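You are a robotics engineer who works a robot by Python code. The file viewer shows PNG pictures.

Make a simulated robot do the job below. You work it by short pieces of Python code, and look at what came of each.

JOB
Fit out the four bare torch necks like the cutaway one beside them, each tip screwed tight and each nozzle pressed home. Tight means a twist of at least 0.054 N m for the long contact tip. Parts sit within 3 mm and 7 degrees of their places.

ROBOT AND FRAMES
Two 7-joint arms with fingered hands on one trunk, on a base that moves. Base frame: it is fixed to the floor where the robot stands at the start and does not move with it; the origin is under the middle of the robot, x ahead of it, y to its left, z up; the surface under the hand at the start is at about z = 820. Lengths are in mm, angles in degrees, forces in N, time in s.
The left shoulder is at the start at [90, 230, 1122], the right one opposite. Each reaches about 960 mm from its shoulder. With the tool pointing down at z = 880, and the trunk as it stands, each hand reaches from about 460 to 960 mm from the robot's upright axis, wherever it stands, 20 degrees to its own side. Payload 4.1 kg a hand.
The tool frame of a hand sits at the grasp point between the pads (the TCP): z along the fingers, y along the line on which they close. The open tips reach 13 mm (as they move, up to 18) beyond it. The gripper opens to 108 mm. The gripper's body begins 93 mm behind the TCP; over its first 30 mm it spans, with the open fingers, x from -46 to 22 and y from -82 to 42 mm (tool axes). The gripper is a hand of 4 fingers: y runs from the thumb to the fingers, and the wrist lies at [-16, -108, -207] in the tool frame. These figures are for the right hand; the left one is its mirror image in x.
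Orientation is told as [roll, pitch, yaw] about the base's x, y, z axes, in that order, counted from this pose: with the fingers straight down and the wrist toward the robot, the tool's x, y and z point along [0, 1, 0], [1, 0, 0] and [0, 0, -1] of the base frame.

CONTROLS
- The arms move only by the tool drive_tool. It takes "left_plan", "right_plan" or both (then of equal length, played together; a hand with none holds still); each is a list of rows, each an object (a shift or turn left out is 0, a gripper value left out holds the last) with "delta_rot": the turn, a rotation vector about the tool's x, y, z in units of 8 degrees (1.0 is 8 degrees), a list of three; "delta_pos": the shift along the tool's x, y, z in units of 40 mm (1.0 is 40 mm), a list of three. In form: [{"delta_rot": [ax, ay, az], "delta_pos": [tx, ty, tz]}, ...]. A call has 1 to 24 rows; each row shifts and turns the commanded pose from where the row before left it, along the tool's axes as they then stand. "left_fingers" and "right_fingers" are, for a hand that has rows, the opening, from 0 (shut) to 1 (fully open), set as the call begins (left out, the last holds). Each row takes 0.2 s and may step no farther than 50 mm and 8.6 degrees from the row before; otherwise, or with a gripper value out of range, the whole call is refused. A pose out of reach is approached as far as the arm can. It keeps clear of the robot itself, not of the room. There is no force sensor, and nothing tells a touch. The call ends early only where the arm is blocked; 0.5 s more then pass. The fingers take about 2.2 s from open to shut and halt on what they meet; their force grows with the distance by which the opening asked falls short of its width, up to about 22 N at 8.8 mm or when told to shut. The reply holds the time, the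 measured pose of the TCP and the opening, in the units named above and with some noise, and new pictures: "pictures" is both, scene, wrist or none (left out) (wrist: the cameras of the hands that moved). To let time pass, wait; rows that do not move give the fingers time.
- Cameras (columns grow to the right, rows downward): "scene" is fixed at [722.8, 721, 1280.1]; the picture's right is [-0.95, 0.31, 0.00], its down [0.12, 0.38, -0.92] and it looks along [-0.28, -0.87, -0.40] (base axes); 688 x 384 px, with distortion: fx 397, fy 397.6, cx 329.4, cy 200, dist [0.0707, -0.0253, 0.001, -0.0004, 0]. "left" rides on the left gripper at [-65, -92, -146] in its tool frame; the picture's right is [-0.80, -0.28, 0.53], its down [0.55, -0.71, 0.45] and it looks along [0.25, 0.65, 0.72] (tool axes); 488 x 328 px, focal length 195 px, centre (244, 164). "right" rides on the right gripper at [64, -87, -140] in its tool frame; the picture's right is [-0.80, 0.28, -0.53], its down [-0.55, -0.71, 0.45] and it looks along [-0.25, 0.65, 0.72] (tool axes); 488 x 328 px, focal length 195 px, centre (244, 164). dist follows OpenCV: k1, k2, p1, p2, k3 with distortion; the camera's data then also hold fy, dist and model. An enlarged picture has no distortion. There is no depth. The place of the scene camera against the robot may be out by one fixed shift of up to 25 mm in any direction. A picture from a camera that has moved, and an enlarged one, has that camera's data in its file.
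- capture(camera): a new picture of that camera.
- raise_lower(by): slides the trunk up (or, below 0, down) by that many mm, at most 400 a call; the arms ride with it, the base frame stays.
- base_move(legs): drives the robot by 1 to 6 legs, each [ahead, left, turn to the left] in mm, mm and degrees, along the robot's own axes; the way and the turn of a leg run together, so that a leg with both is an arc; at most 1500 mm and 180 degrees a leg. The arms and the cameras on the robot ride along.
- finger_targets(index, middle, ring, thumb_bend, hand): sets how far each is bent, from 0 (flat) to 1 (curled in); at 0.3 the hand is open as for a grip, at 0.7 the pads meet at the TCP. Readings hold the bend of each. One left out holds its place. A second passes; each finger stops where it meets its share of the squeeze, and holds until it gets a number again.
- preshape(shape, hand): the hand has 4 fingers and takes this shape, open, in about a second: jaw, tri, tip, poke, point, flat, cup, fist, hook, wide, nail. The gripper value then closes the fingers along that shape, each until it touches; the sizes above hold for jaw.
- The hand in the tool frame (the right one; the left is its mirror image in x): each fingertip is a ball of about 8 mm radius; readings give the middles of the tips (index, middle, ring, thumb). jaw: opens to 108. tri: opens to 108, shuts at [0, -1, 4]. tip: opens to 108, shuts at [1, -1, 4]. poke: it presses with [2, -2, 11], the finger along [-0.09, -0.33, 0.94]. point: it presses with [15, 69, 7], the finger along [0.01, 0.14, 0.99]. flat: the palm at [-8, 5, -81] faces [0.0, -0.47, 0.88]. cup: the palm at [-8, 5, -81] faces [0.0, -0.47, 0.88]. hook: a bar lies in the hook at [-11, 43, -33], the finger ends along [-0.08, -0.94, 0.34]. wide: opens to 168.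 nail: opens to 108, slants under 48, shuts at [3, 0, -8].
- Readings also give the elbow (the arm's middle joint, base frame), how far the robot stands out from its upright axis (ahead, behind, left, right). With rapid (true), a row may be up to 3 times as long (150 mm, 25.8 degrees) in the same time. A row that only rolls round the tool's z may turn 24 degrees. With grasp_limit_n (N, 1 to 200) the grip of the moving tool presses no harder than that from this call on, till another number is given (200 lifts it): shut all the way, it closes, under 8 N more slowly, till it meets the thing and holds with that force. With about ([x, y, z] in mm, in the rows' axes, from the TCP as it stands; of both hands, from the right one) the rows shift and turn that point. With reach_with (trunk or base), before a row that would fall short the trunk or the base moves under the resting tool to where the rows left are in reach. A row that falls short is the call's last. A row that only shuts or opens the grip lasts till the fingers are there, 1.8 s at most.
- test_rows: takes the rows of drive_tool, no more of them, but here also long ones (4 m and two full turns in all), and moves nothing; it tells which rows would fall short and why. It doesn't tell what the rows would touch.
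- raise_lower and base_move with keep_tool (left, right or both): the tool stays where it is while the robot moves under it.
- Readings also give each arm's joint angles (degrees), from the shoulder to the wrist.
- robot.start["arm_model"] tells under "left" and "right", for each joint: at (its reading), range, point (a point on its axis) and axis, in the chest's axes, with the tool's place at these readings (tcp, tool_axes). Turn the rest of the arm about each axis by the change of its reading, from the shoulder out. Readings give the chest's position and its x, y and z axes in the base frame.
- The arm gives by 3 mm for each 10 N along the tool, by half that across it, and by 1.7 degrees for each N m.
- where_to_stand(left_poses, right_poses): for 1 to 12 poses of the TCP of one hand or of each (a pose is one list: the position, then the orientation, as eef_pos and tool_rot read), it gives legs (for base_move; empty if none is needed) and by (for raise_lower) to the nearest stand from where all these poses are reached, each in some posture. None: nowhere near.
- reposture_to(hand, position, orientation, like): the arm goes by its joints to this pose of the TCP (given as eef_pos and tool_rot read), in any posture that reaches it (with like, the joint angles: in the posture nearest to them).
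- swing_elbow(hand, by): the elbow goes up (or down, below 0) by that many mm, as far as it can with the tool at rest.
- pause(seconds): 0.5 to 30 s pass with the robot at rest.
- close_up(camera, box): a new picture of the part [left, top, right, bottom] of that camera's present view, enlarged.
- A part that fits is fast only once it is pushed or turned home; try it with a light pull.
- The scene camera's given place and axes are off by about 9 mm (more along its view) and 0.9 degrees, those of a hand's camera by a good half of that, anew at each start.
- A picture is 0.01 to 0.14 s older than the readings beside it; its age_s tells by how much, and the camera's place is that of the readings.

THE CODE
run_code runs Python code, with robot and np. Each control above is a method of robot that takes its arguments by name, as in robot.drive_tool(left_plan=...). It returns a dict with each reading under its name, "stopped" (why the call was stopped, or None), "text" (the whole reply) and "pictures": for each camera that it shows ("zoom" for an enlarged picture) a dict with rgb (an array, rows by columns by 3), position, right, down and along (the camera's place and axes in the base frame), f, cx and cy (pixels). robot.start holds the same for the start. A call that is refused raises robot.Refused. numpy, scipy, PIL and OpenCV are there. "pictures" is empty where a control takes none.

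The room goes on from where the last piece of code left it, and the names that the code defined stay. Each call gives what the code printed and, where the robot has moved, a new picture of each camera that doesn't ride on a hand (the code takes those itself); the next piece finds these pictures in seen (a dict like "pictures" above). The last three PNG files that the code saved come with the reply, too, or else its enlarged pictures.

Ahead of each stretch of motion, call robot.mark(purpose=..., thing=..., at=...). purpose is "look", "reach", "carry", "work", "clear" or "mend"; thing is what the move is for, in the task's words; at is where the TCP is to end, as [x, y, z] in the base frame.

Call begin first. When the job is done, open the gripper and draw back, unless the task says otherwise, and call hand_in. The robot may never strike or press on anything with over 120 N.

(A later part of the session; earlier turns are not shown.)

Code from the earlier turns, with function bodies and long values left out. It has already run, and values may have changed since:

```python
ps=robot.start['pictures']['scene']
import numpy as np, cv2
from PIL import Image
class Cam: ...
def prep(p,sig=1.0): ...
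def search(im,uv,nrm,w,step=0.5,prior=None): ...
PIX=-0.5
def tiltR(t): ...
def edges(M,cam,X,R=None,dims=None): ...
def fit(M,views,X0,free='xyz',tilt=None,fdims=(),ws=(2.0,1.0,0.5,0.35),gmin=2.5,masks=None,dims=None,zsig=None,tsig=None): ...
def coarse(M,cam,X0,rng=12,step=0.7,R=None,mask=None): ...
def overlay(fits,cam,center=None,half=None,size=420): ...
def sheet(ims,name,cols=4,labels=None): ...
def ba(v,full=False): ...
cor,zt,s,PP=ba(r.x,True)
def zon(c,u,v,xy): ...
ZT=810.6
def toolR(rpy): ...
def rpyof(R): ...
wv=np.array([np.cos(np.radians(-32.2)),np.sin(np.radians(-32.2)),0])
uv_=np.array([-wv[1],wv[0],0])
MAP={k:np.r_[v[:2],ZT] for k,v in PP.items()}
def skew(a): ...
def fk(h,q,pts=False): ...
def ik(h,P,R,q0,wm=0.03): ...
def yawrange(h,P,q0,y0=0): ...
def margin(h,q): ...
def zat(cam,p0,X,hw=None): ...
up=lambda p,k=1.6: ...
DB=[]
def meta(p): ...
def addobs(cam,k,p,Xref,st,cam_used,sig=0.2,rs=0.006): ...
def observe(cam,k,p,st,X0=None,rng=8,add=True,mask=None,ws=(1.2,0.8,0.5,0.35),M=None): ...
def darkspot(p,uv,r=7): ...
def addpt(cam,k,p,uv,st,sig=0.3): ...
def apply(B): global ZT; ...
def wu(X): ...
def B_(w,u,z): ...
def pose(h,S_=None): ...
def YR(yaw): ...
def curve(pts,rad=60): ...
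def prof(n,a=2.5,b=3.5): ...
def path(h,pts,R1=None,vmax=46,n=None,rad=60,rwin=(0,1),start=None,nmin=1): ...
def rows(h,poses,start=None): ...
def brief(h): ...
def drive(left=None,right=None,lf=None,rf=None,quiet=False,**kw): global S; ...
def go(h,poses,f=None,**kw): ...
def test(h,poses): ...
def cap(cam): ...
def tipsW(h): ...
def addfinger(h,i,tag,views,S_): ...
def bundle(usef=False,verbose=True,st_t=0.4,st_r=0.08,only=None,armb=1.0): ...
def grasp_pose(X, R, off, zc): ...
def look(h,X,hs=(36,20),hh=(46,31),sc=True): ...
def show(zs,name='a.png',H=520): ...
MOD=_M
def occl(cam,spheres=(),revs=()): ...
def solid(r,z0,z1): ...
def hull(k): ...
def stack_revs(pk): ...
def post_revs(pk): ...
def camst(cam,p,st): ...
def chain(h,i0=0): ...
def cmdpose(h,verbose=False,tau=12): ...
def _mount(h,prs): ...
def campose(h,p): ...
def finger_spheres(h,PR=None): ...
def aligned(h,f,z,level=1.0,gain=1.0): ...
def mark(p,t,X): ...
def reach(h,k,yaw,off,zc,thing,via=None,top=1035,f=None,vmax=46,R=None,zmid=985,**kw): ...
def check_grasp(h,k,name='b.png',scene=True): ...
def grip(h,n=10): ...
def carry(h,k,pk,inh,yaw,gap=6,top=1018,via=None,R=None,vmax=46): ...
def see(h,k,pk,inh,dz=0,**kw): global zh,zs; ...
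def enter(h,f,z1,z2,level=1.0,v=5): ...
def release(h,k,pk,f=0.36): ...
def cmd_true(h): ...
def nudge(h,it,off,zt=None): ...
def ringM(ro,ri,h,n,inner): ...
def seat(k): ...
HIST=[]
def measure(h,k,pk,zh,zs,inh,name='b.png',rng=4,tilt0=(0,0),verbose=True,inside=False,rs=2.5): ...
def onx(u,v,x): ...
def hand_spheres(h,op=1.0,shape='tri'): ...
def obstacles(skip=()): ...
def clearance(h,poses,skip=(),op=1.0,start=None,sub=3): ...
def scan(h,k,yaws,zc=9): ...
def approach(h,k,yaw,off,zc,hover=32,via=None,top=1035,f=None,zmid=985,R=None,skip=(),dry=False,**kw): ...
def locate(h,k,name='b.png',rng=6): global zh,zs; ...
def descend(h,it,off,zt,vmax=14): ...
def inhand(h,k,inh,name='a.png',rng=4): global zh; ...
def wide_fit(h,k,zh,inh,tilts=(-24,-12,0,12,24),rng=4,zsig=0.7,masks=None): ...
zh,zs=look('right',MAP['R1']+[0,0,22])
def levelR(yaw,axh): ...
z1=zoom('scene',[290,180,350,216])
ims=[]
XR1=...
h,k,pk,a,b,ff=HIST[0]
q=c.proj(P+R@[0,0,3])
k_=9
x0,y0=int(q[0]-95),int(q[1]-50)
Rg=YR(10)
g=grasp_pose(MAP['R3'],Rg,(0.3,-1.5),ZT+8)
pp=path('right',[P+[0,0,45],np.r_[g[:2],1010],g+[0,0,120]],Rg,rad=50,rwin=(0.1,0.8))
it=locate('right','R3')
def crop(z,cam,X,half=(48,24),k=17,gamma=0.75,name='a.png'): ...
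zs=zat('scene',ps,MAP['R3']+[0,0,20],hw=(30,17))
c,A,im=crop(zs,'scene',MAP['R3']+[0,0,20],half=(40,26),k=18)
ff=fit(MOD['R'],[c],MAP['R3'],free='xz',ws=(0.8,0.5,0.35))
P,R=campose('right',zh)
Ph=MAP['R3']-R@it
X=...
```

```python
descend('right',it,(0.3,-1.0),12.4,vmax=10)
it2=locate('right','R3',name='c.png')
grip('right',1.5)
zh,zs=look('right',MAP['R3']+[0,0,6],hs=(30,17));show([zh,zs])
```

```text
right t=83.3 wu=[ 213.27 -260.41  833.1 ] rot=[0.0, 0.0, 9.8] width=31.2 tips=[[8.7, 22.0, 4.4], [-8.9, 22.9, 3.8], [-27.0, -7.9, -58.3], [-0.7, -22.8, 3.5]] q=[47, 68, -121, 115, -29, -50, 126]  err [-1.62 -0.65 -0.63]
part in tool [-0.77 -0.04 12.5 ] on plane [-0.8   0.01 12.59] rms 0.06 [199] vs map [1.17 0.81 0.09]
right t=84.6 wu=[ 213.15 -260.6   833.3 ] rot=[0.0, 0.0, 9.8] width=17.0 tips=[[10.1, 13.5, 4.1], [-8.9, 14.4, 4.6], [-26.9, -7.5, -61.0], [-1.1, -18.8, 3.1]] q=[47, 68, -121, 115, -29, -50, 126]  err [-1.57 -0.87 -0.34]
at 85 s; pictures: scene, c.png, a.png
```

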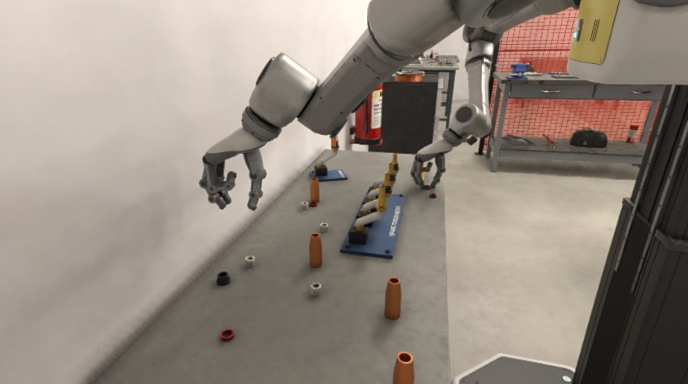

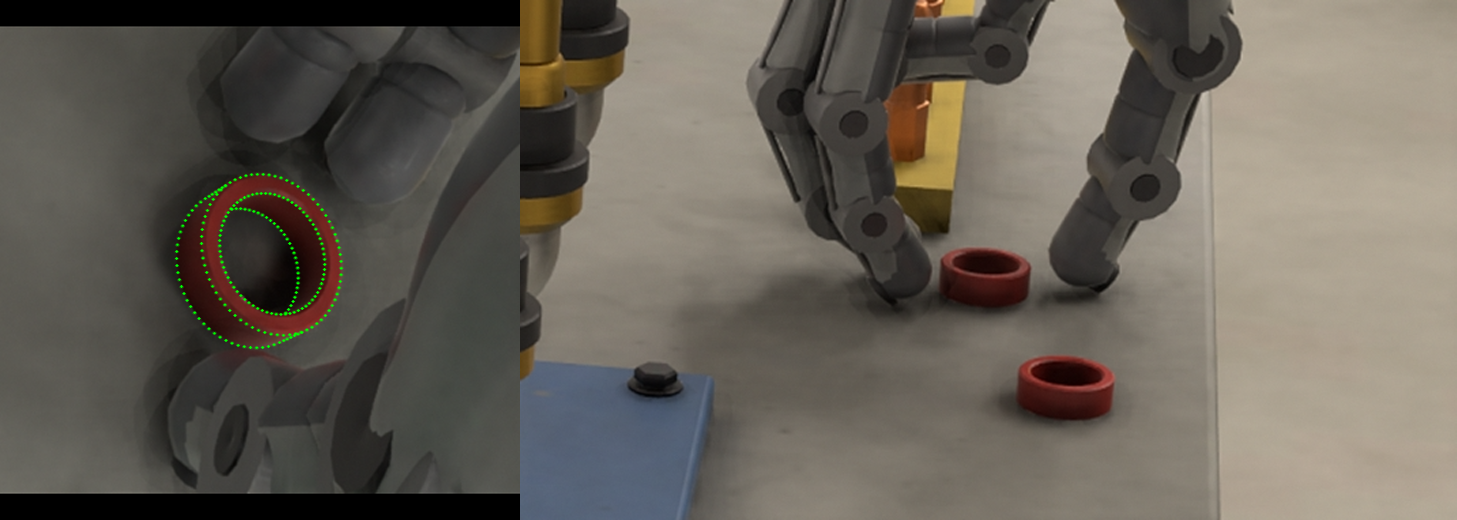

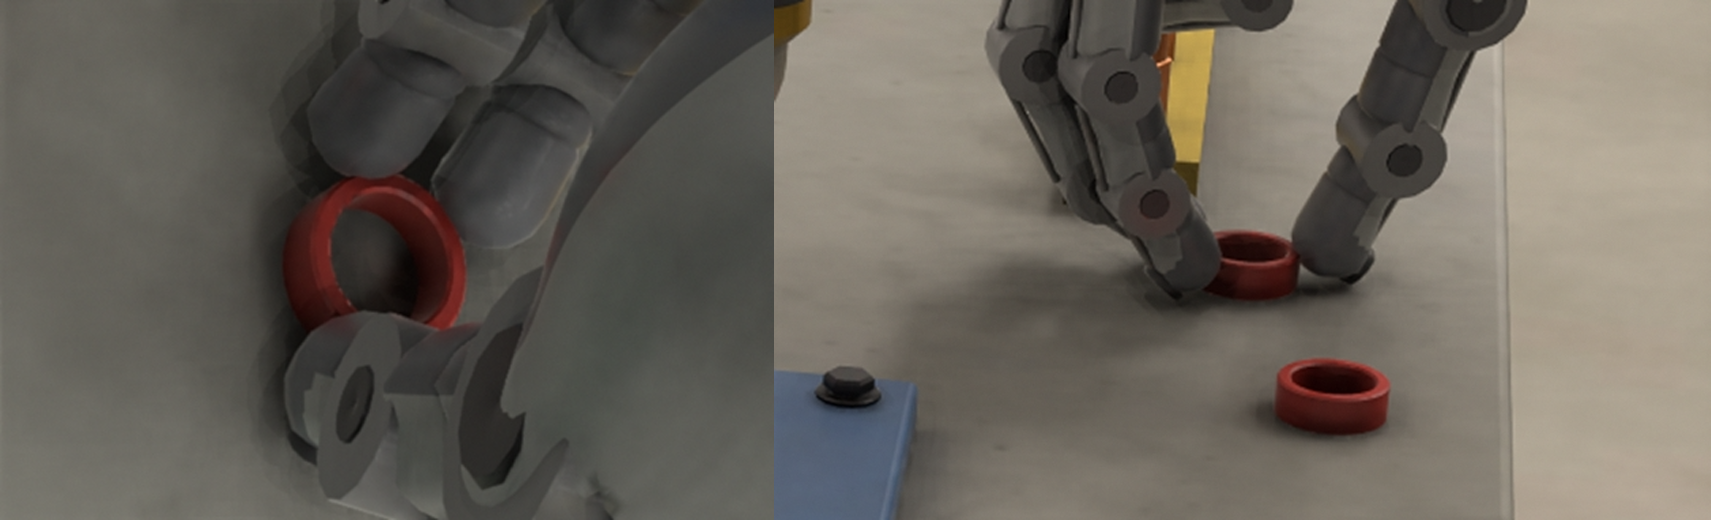

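```python
f1,inh,axh=wide_fit('right','R',zh,[0,-1.5,12.5],rng=2,zsig=1.0,tilts=(0,))
c,A,im=crop(zs,'scene',MAP['R3']+[0,0,8],half=(36,17),k=22)
ff=fit(MOD['R'],[c],MAP['R3'],free='xz',ws=(1.5,0.8,0.5,0.35),masks=[occl(c,finger_spheres('right'))]);print(wu(ff['X']-MAP['R3']))
P,R=campose('right',zh);Ph=ff['X']-R@[inh[0],inh[1],0]
for X in ([9.7,15.5,0],[-1,-22,0]):
    for dz in (0,1,2):
        u=A@np.r_[c.proj(Ph+R@X+[0,0,dz]),1];cv2.line(im,(int(u[0])-90,int(u[1])),(int(u[0])+90,int(u[1])),(255,255,0) if dz else (0,255,0),1)
Image.fromarray(im).save('a.png')
```

```text
in hand [-1.1  -1.94 12.72] lean in tool x,y [-0.21 -0.1 ] tilt [ 0.16 -0.13] rms 0.06 [132] [222]
[-1.61 -1.01  0.42]
at 85 s; pictures: a.png
```

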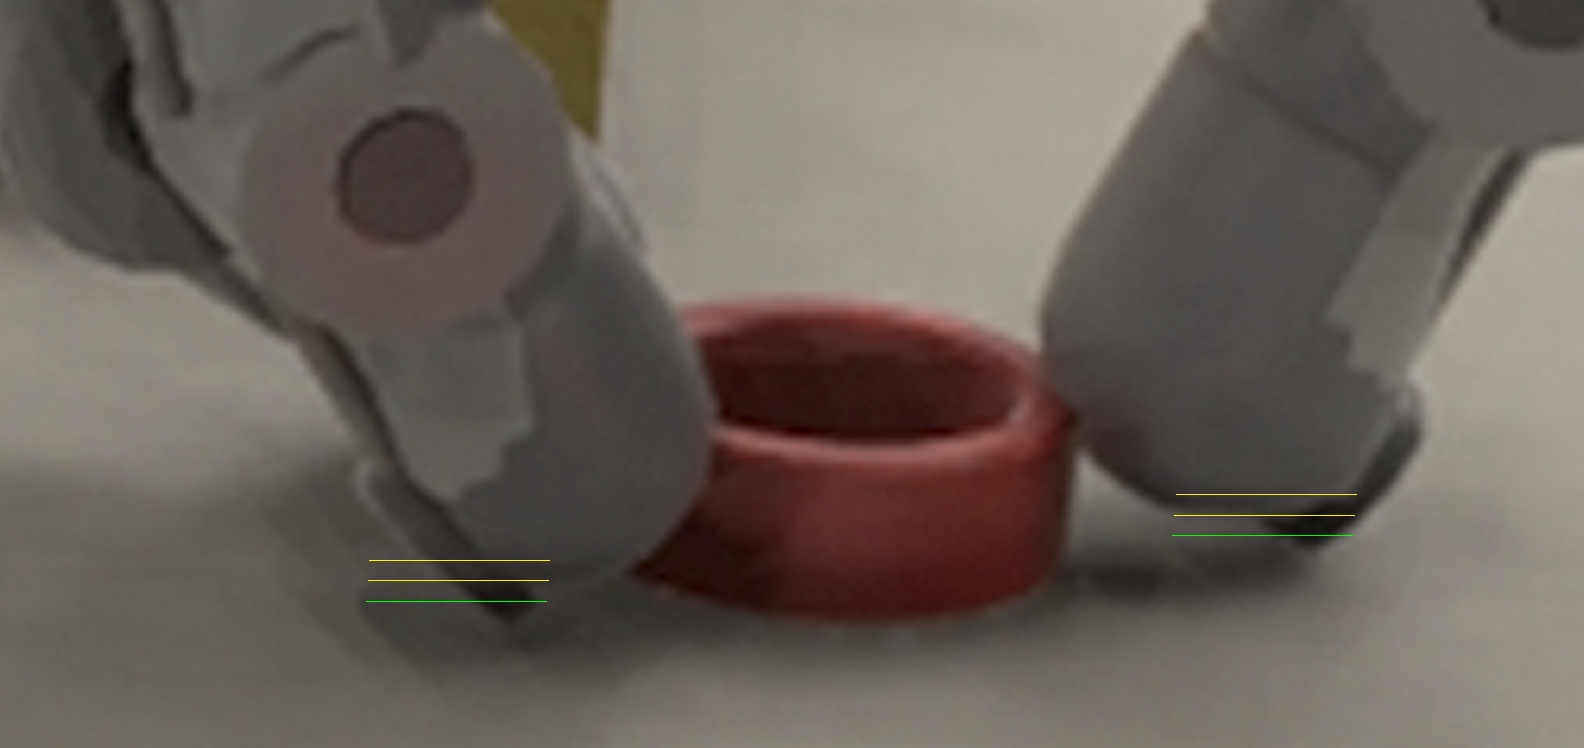

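```python
P,R=cmdpose('right');go('right',[(P-[0,0,1.3],R)])
zh,zs=look('right',MAP['R3']+[0,0,6],hs=(30,17))
f1,inh,axh=wide_fit('right','R',zh,inh,rng=2,zsig=1.0,tilts=(0,))
c,A,im=crop(zs,'scene',MAP['R3']+[0,0,8],half=(36,17),k=22)
```

```text
right t=85.2 wu=[ 212.97 -260.12  833.1 ] rot=[0.0, 0.0, 9.8] width=17.0 tips=[[10.1, 13.5, 4.1], [-8.9, 14.4, 4.6], [-26.2, -7.4, -62.1], [-1.1, -18.8, 3.1]] q=[47, 68, -121, 115, -29, -50, 126]  err [-1.61 -0.38  0.81]
in hand [-1.15 -1.71 12.59] lean in tool x,y [-0.37 -0.17] tilt [ 0.3  -0.29] rms 0.06 [132] [222]
at 85 s; pictures: scene, a.png
```

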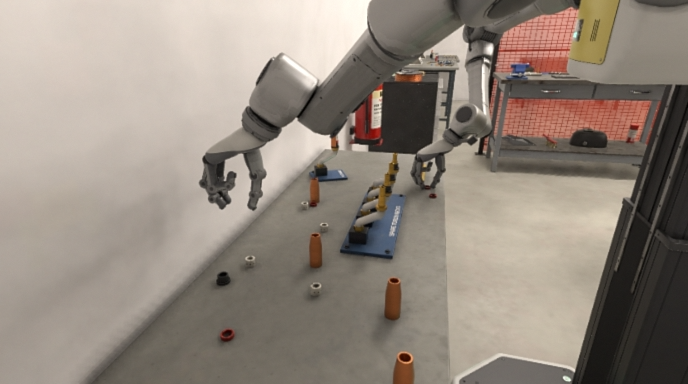

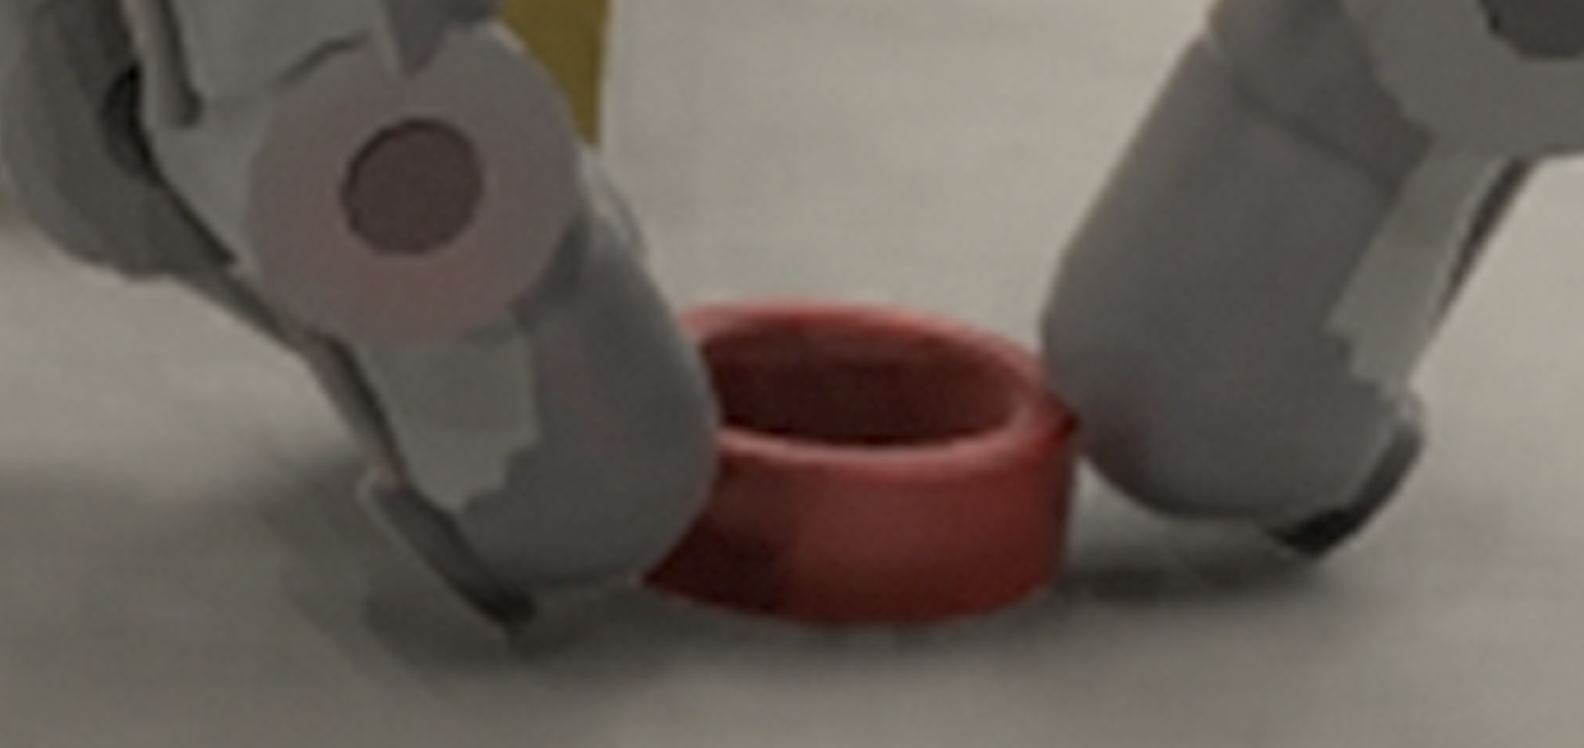

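```python
P,R=cmdpose('right');mark('carry','red ring onto the first torch neck',MAP['P1']+[0,0,-16])
go('right',path('right',[P+[0,0,20]],R,vmax=8))
zh,zs=look('right',MAP['R3']+[0,0,24],hs=(30,17))
f1,inh,axh=wide_fit('right','R',zh,inh,rng=3,zsig=1.0,tilts=(-10,0,10))
c,A,im=crop(zs,'scene',MAP['R3']+[0,0,24],half=(36,17),k=14);sheet([overlay([f1],f1['cam'],half=26,size=476)],'b.png')
```

```text
right t=86.5 wu=[ 215.02 -261.31  852.4 ] rot=[0.0, 0.1, 9.8] width=16.9 tips=[[10.1, 13.5, 4.1], [-8.9, 14.4, 4.6], [-26.2, -7.4, -62.1], [-1.1, -18.8, 3.1]] q=[48, 70, -121, 118, -28, -51, 124]  err [ 0.62 -1.59 -0.01]
in hand [-1.92 -1.08 14.26] lean in tool x,y [ 2.7  -0.49] tilt [-2.79  0.71] rms 0.08 [138] [222]
at 87 s; pictures: scene, a.png, b.png
```

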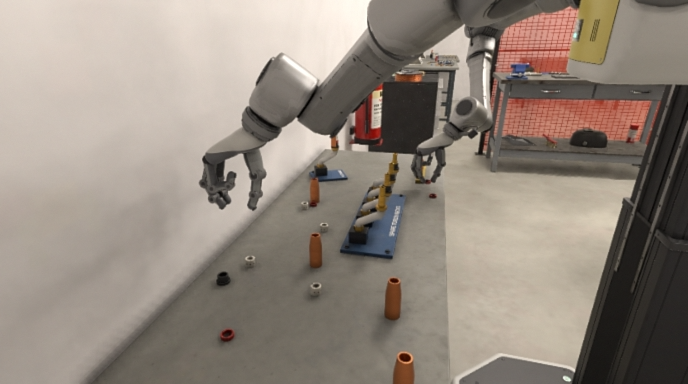

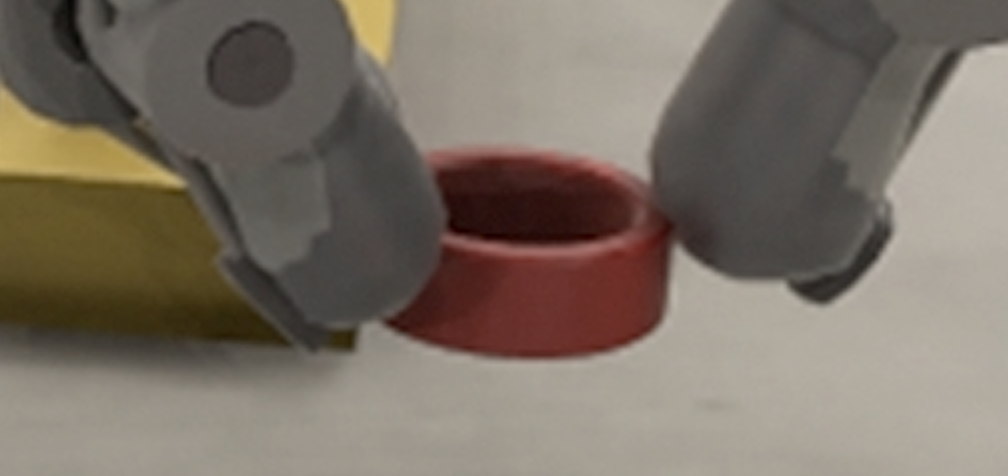

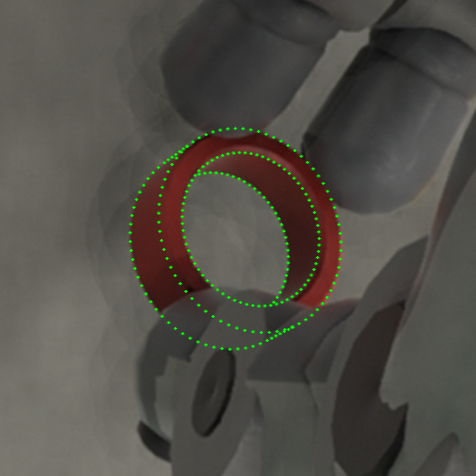

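```python
zh0,zs0,inh0=zh,zs,inh
S=robot.pause(seconds=0.8)
zh,zs=look('right',MAP['R3']+[0,0,24],hs=(30,17))
f1,inh,axh=wide_fit('right','R',zh,inh,rng=3,zsig=1.0,tilts=(0,))
ims=[crop(z,'scene',MAP['R3']+[0,0,24],half=(30,14),k=24,name=None)[2] for z in (zs0,zs)]
Image.fromarray(np.vstack(ims)).save('a.png')
for z in (zs0,zs):
    c=Cam(z,cor['scene']);X0=campose('right',zh)[0]+campose('right',zh)[1]@inh;uv,s=coarse(MOD['R'],c,X0,rng=3,step=0.3,mask=occl(c,finger_spheres('right')));o,d=c.ray(*uv)
    ff=fit(MOD['R'],[c],o+d*np.linalg.norm(X0-o),free='xzt',ws=(0.8,0.5,0.35),masks=[occl(c,finger_spheres('right'))]);print(c.proj(ff['X'])/c.scale(ff['X']),ff['tilt'])
```

```text
in hand [-1.94 -1.05 14.31] lean in tool x,y [ 2.68 -0.52] tilt [-2.77  0.64] rms 0.08 [138] [222]
[99.52 60.53] [-0.22 -0.68]
[99.43 60.62] [-0.64 -0.9 ]
at 87 s; pictures: scene, a.png
```

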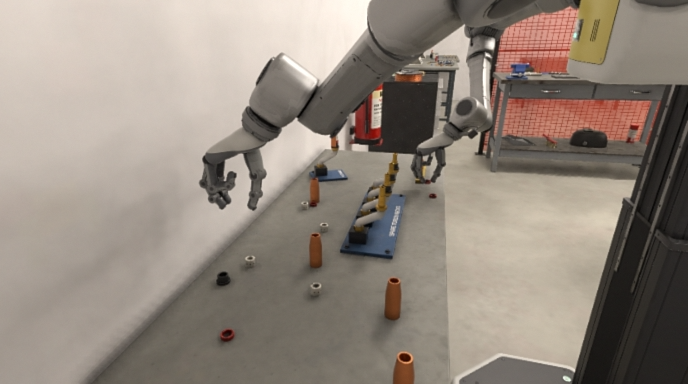

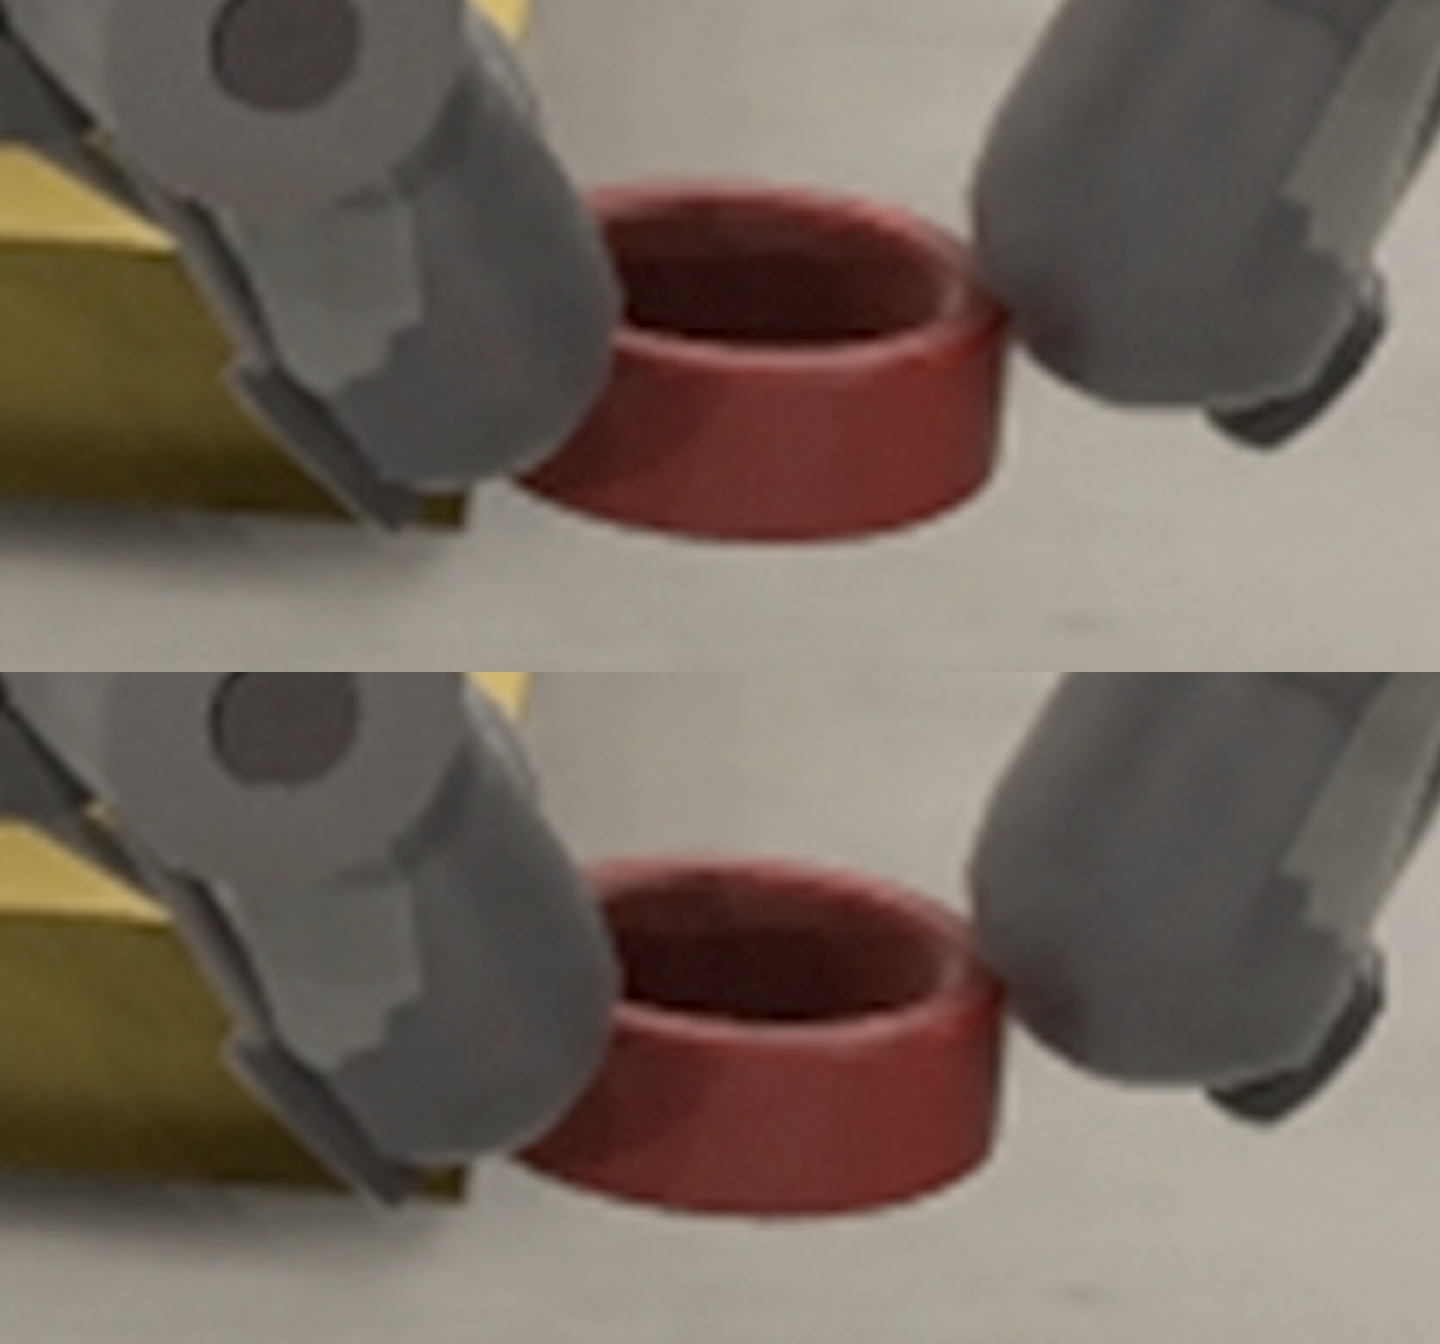

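```python
P,R=cmdpose('right')
go('right',path('right',[P+[0,0,45]+12*uv_+6*wv],R,vmax=16))
P,R=cmdpose('right');zh,zs=look('right',P-[0,0,10],hs=(30,17))
f1,inh,axh=wide_fit('right','R',zh,inh,rng=3,zsig=1.0,tilts=(-8,0,8))
c,A,im=crop(zs,'scene',P-[0,0,9],half=(30,14),k=24)
```

```text
right t=88.8 wu=[ 220.45 -248.91  897.1 ] rot=[0.0, 0.0, 9.8] width=16.9 tips=[[10.1, 13.5, 4.1], [-8.9, 14.4, 4.6], [-26.2, -7.4, -62.1], [-1.1, -18.8, 3.1]] q=[53, 72, -123, 126, -24, -54, 120]  err [ 0.05 -1.09 -0.33]
in hand [-1.99 -0.99 14.39] lean in tool x,y [ 2.8  -0.62] tilt [-2.84  0.56] rms 0.07 [139] [222]
at 89 s; pictures: scene, a.png
```

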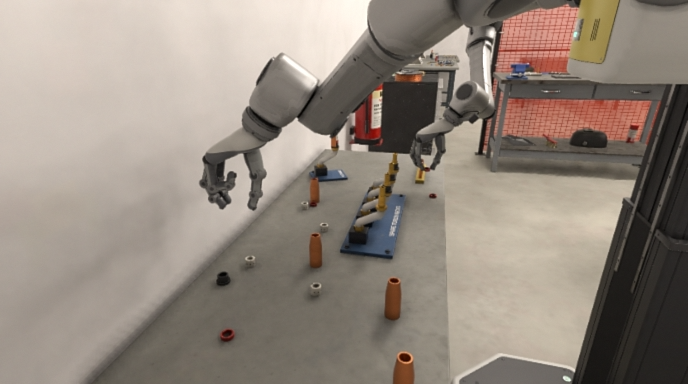

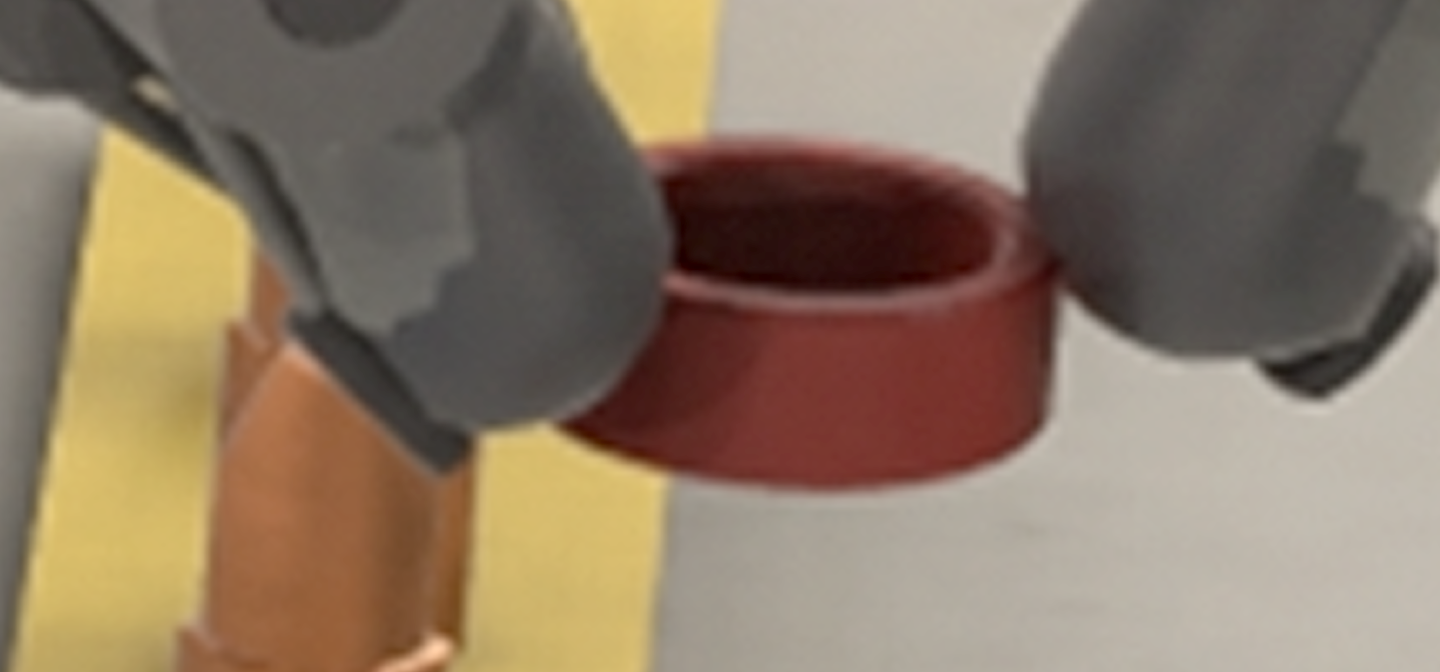

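```python
inh=np.array([-1.6,-1.5,13.5])
carry('right','R','P1',inh,10,R=levelR(10,np.array([0.03,0,-1])),gap=6,vmax=20,via=[B_(255,-190,1005)])
f=see('right','R','P1',inh)
```

```text
right t=91.9 wu=[ 307.62 -113.54  989.2 ] rot=[1.7, 0.1, 9.8] width=16.8 tips=[[10.1, 13.5, 4.1], [-8.9, 14.4, 4.6], [-26.2, -7.4, -62.1], [-1.1, -18.8, 3.1]] q=[72, 59, -117, 133, 6, -64, 115]  err [-0.08  0.11 -2.15]
 neck in hand cam [(array([-0.54,  0.91]), 61, 0.16), (array([-0.33,  0.71]), 153, 0.1)]
 part-post (w,u,z) [-0.57  1.13  6.97] lean [-0.05  1.5 ] hand [-0.07  1.5 ] scene [0.03 0.8 ] rms 0.08 0.1 [126] [95] 
 in hand [-1.82 -1.29 13.81] gap [0.36 0.36] scene post [0.13 0.08 0.02] single [0.53 0.38 4.18]
at 92 s; pictures: scene, b.png
```

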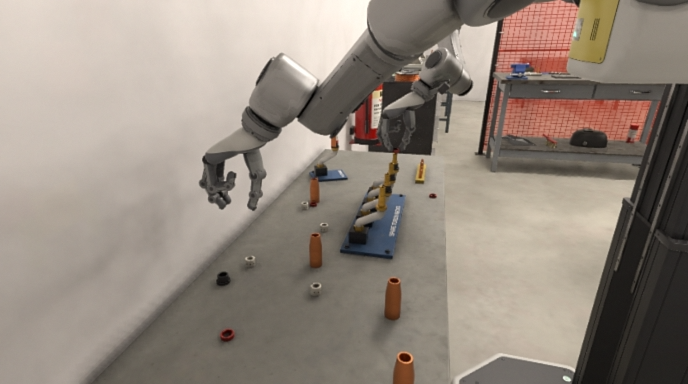

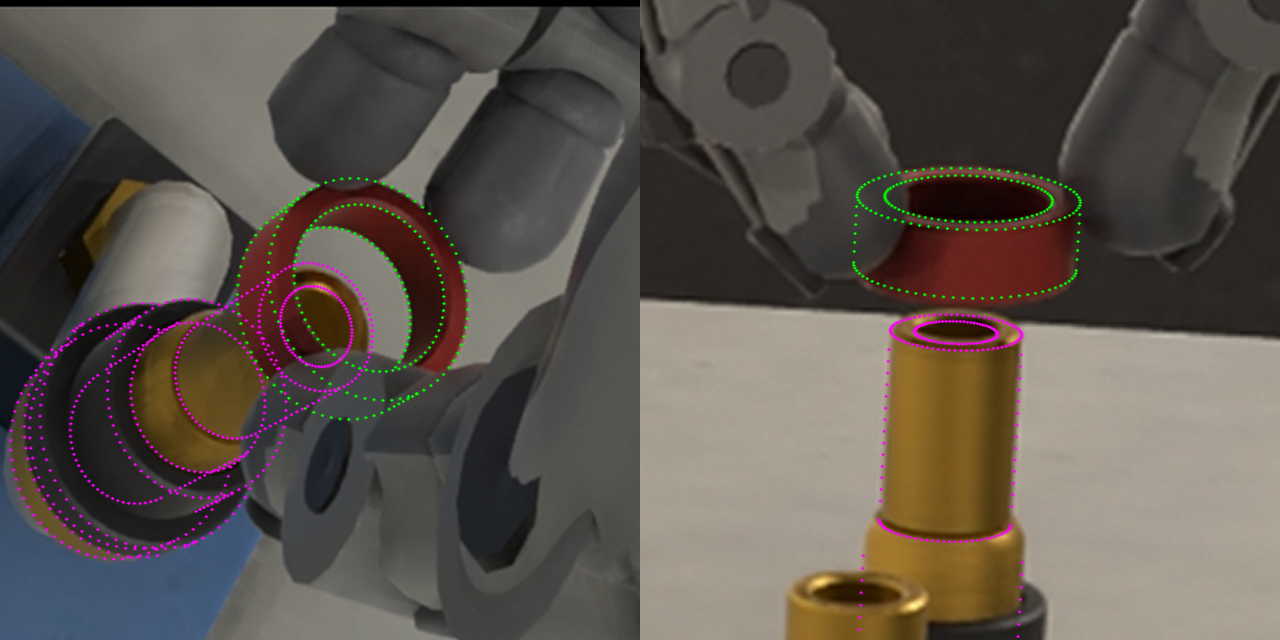

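```python
m=open('meas2.py').read().replace("HIST=[]\n","").replace("def measure(h,k,pk,zh,zs,inh,name='b.png',rng=4,tilt0=(0,0),verbose=True,inside=False,rs=2.5):","def measure1(h,k,pk,zh,zs,inh,name='b.png',rng=4,tilt0=(0,0),verbose=True,inside=False,rs=3.5,dz=0.):")
m=m.replace("Xk=MAP[pk]+[0,0,0 if kk=='P' else seat(kk)]","Xk=MAP[pk]+[0,0,0 if kk=='P' else seat(kk)]").replace("Xk+(dl[0] if dl else 0)","Xk+(dl[0] if dl else d0)").replace("    held=[(hull(k)","    d0=np.array([0,0,dz]);vv=MAP[pk]-[0,0,35]-ch.o;d0[:2]=vv[:2]/vv[2]*dz*0\n    held=[(hull(k)")
m=m.replace("    HIST.append((h,k,pk,zh,zs,f))\n","    f['dz']=Xa[2]-f['X'][2]\n")
m+='''
def measure(h,k,pk,zh,zs,inh,**kw):
    f=measure1(h,k,pk,zh,zs,inh,**{**kw,'verbose':False})
    f=measure1(h,k,pk,zh,zs,inh,**kw,dz=float(np.clip(f['dz']*0.8,-4,4)))
    HIST.append((h,k,pk,zh,zs,f));return f
'''
open('meas2.py','w').write(m);exec(m)
f=measure('right','R','P1',zh,zs,inh)
enter('right',f,2.5,-27.3,v=6,level=0.7)
zh,zs=look('right',MAP['P1']+[0,0,-22],hs=(30,17));show([zh,zs])
```

```text
neck in hand cam [(array([0.34, 0.79]), 53, 0.13), (array([0.62, 0.27]), 118, 0.11)]
 part-post (w,u,z) [-0.45  0.84  6.96] lean [0.08 1.51] hand [-0.07  1.5 ] scene [0.24 0.81] rms 0.08 0.12 [126] [97] 
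 in hand [-1.82 -1.29 13.81] gap [0.21 0.21] scene post [0.13 0.08 0.02] single [-0.4   0.71  6.41]
right t=94.2 wu=[ 308.54 -114.26  957.9 ] rot=[2.5, -0.2, 10.0] width=16.3 tips=[[9.4, 12.1, 4.1], [-8.9, 14.4, 4.6], [-26.2, -7.4, -62.1], [-1.6, -18.3, 2.8]] q=[68, 57, -117, 129, 2, -62, 116]  err [0.41 0.47 0.88]
at 94 s; pictures: scene, b.png, a.png
```

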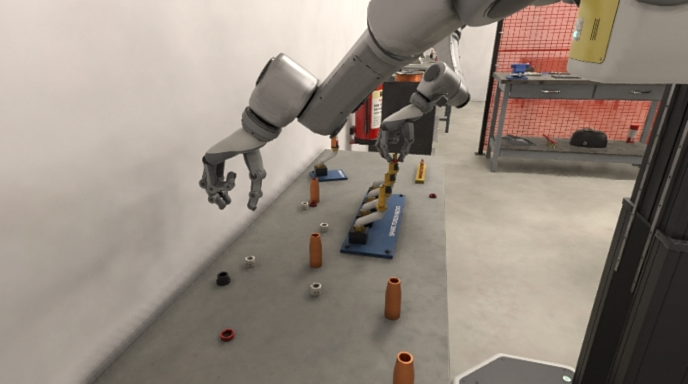

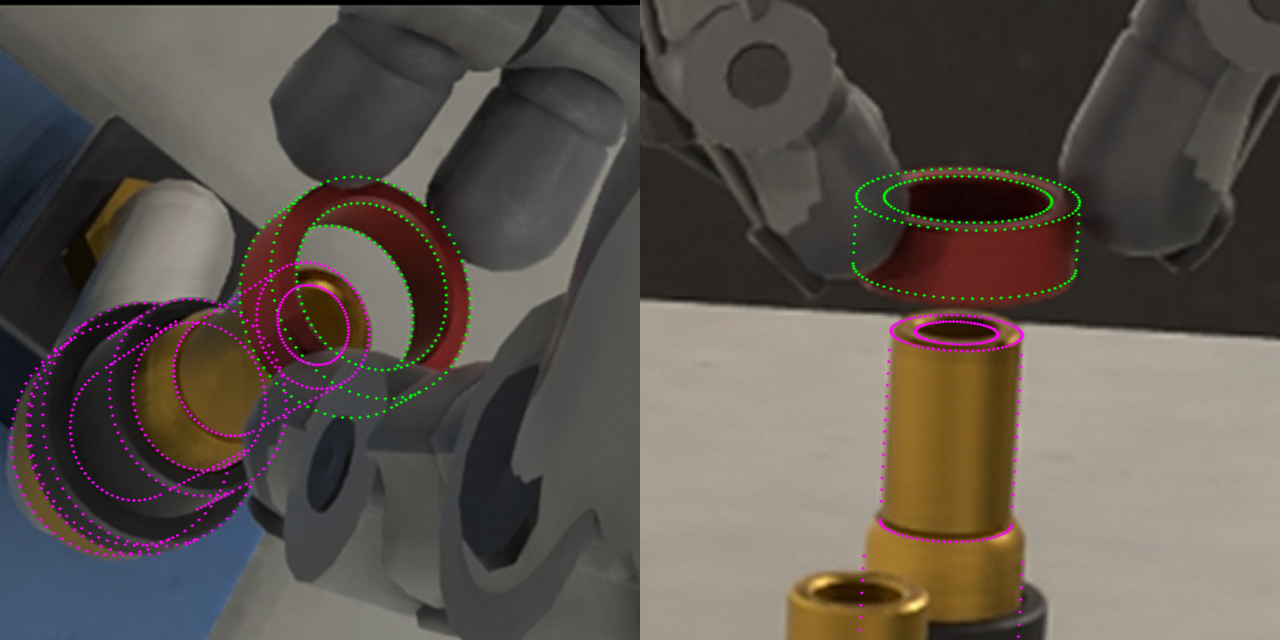

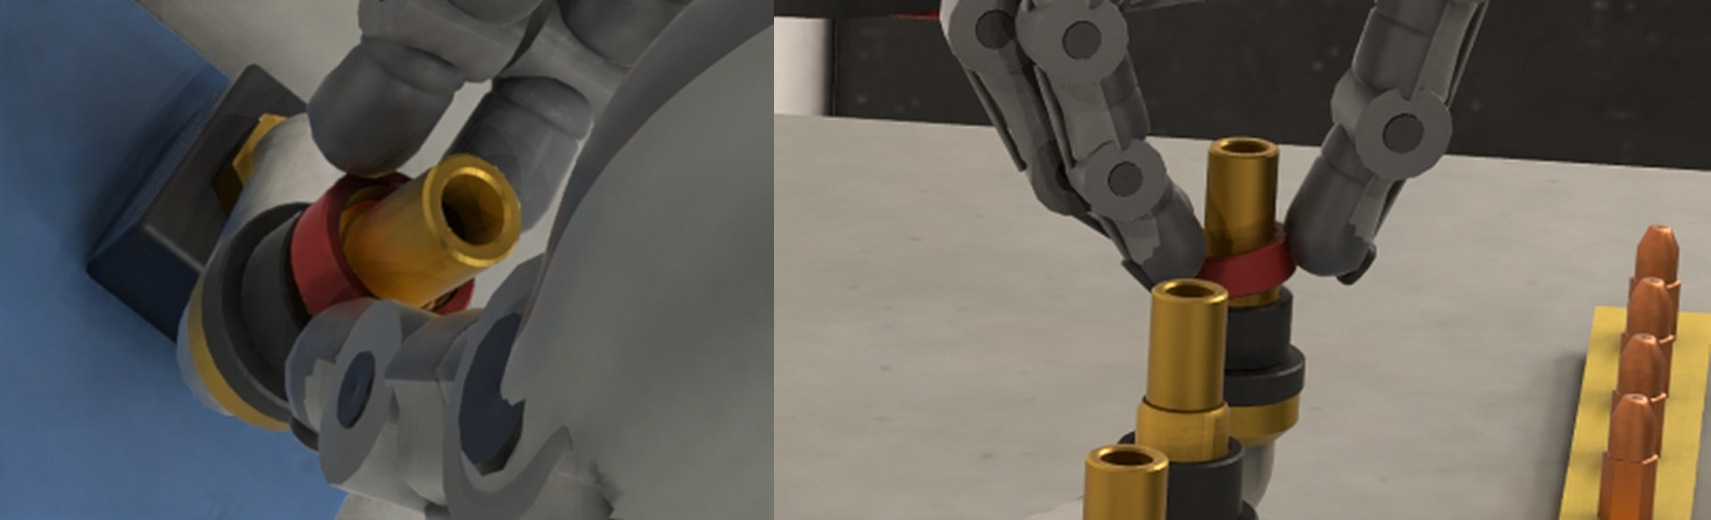

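```python
P,R=cmdpose('right');mark('clear','red ring on the first torch neck',P)
go('right',[(P,R)],f=0.27)
zh,zs=look('right',MAP['P1']+[0,0,-22],hs=(30,17));show([zh,zs])
```

```text
right t=95.6 wu=[ 308.02 -113.05  956.6 ] rot=[2.5, -0.1, 10.0] width=28.4 tips=[[10.3, 21.6, 3.8], [-9.1, 21.7, 4.0], [-27.4, -7.9, -59.3], [-1.2, -23.4, 3.0]] q=[68, 57, -117, 129, 2, -62, 116]  err [-0.15  1.62 -0.49]
at 96 s; pictures: scene, a.png
```

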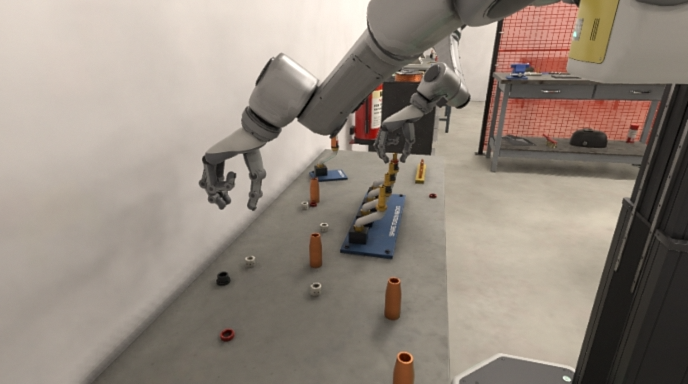

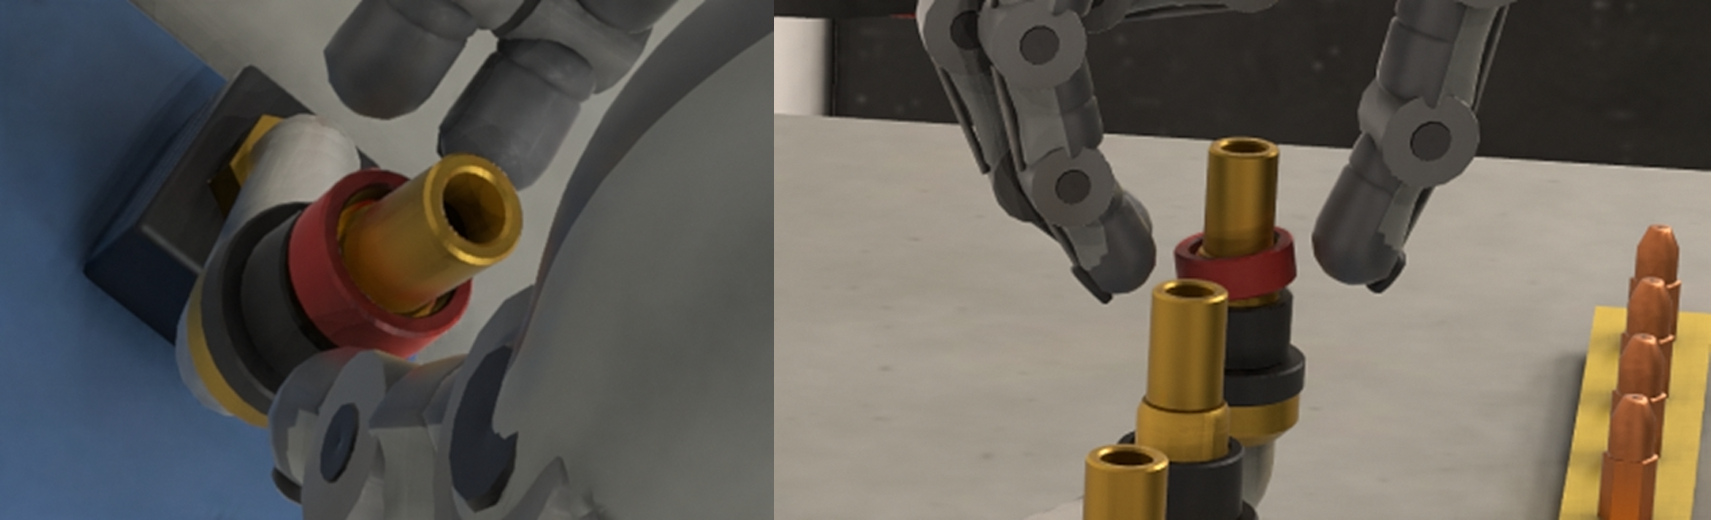

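```python
def post_in_tool(h,pk,zh,extra=()):
    P,R=campose(h,zh);c=Cam(zh,cor[h]);m=occl(c,finger_spheres(h,(P,R)),stack_revs(pk)+list(extra))
    uv,s=coarse(MOD['P'],c,MAP[pk],rng=3,step=0.4,mask=m);o,d=c.ray(*uv)
    ff=fit(MOD['P'],[c],o+d*np.linalg.norm(MAP[pk]-o),free='xyz',ws=(1,0.6,0.4,0.3),masks=[m],zsig=0.5);return R.T@(ff['X']-P),ff
pt,ff=post_in_tool('right','P1',zh,[(hull('R'),MAP['P1']+[0,0,-25],np.eye(3))]);print(pt,ff['rms'],ff['n'])
P,R=cmdpose('right');ax=P+R@pt   # post top as the hand sees it
Rl=YR(10);up=ax+[0,0,-4.5]-Rl@[0,0.5,0]
mark('mend','red ring wedged on the first neck',up-[0,0,7])
go('right',path('right',[up],Rl,vmax=6))
go('right',[cmdpose('right')],f=0.115)
zh,zs=look('right',MAP['P1']+[0,0,-18],hs=(30,17));show([zh,zs],'c.png')
```

```text
[ -1.17  -1.71 -14.22] 0.06881318003313917 [178]
right t=96.7 wu=[ 306.47 -116.04  967.6 ] rot=[0.0, -0.2, 9.8] width=29.0 tips=[[10.3, 21.6, 3.8], [-9.1, 21.7, 4.0], [-27.4, -7.9, -59.3], [-1.2, -23.4, 3.0]] q=[70, 56, -119, 131, 4, -66, 116]  err [0.2  0.72 0.94]
right t=98.0 wu=[ 306.39 -116.09  967.4 ] rot=[0.0, -0.2, 9.8] width=13.9 tips=[[8.6, 16.5, 3.7], [-9.3, 13.7, 3.9], [-26.8, -7.9, -60.8], [0.3, -14.0, 3.7]] q=[70, 56, -119, 131, 4, -66, 116]  err [0.1  0.58 0.65]
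at 98 s; pictures: scene, c.png
```

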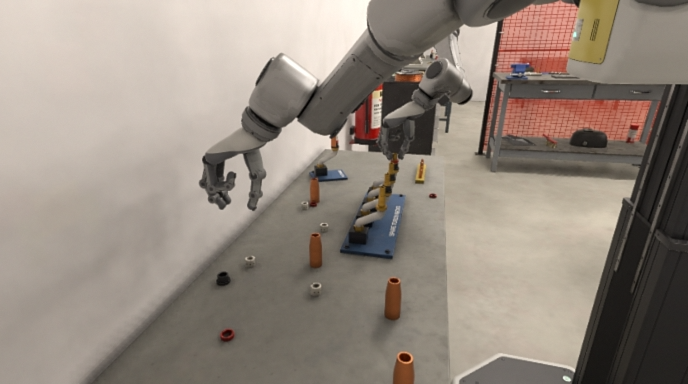

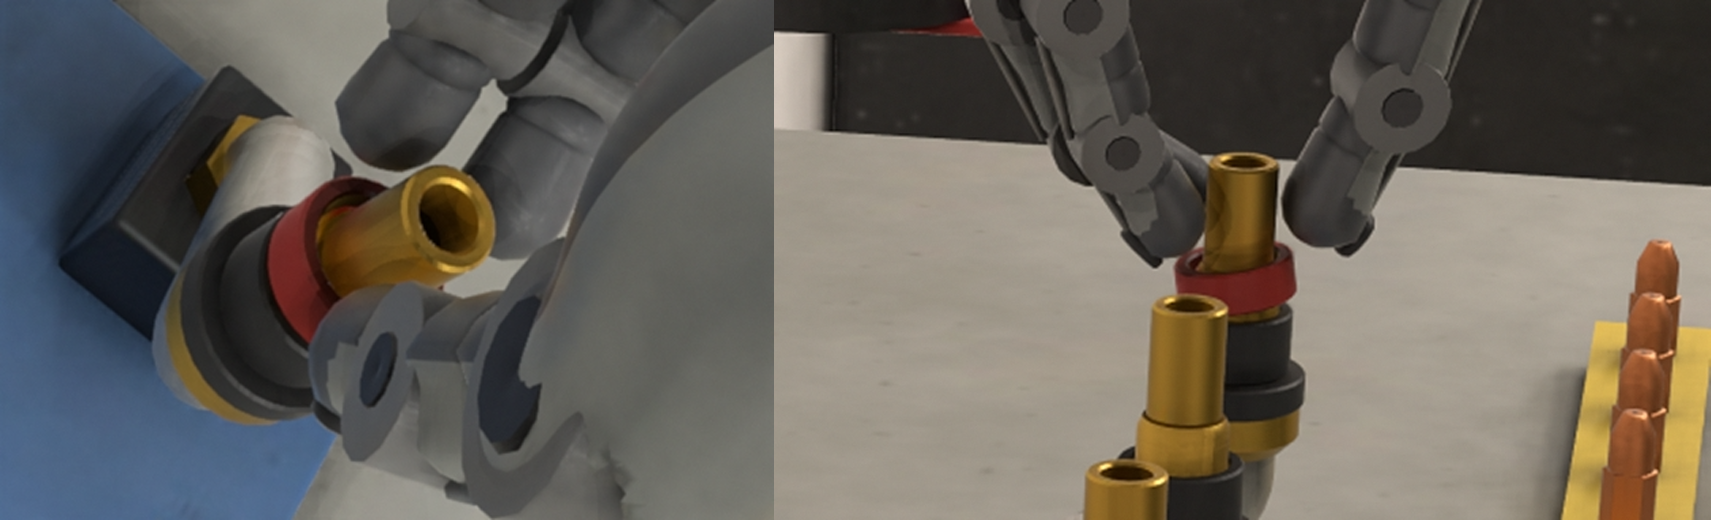

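```python
P,R=cmdpose('right');mark('work','red ring pressed down on the first neck',P-[0,0,8])
go('right',path('right',[P-[0,0,8]],R,vmax=3))
zh,zs=look('right',MAP['P1']+[0,0,-18],hs=(30,17));show([zh,zs],'c.png')
```

```text
right t=100.2 wu=[ 306.74 -117.4   960.  ] rot=[0.0, -0.2, 9.8] width=11.0 tips=[[9.3, 14.1, 5.1], [-9.3, 13.9, 5.1], [-26.8, -8.8, -60.0], [0.1, -15.0, 2.9]] q=[69, 56, -118, 130, 3, -65, 116]  err [ 0.44 -0.8   1.18]
at 100 s; pictures: scene, c.png
```

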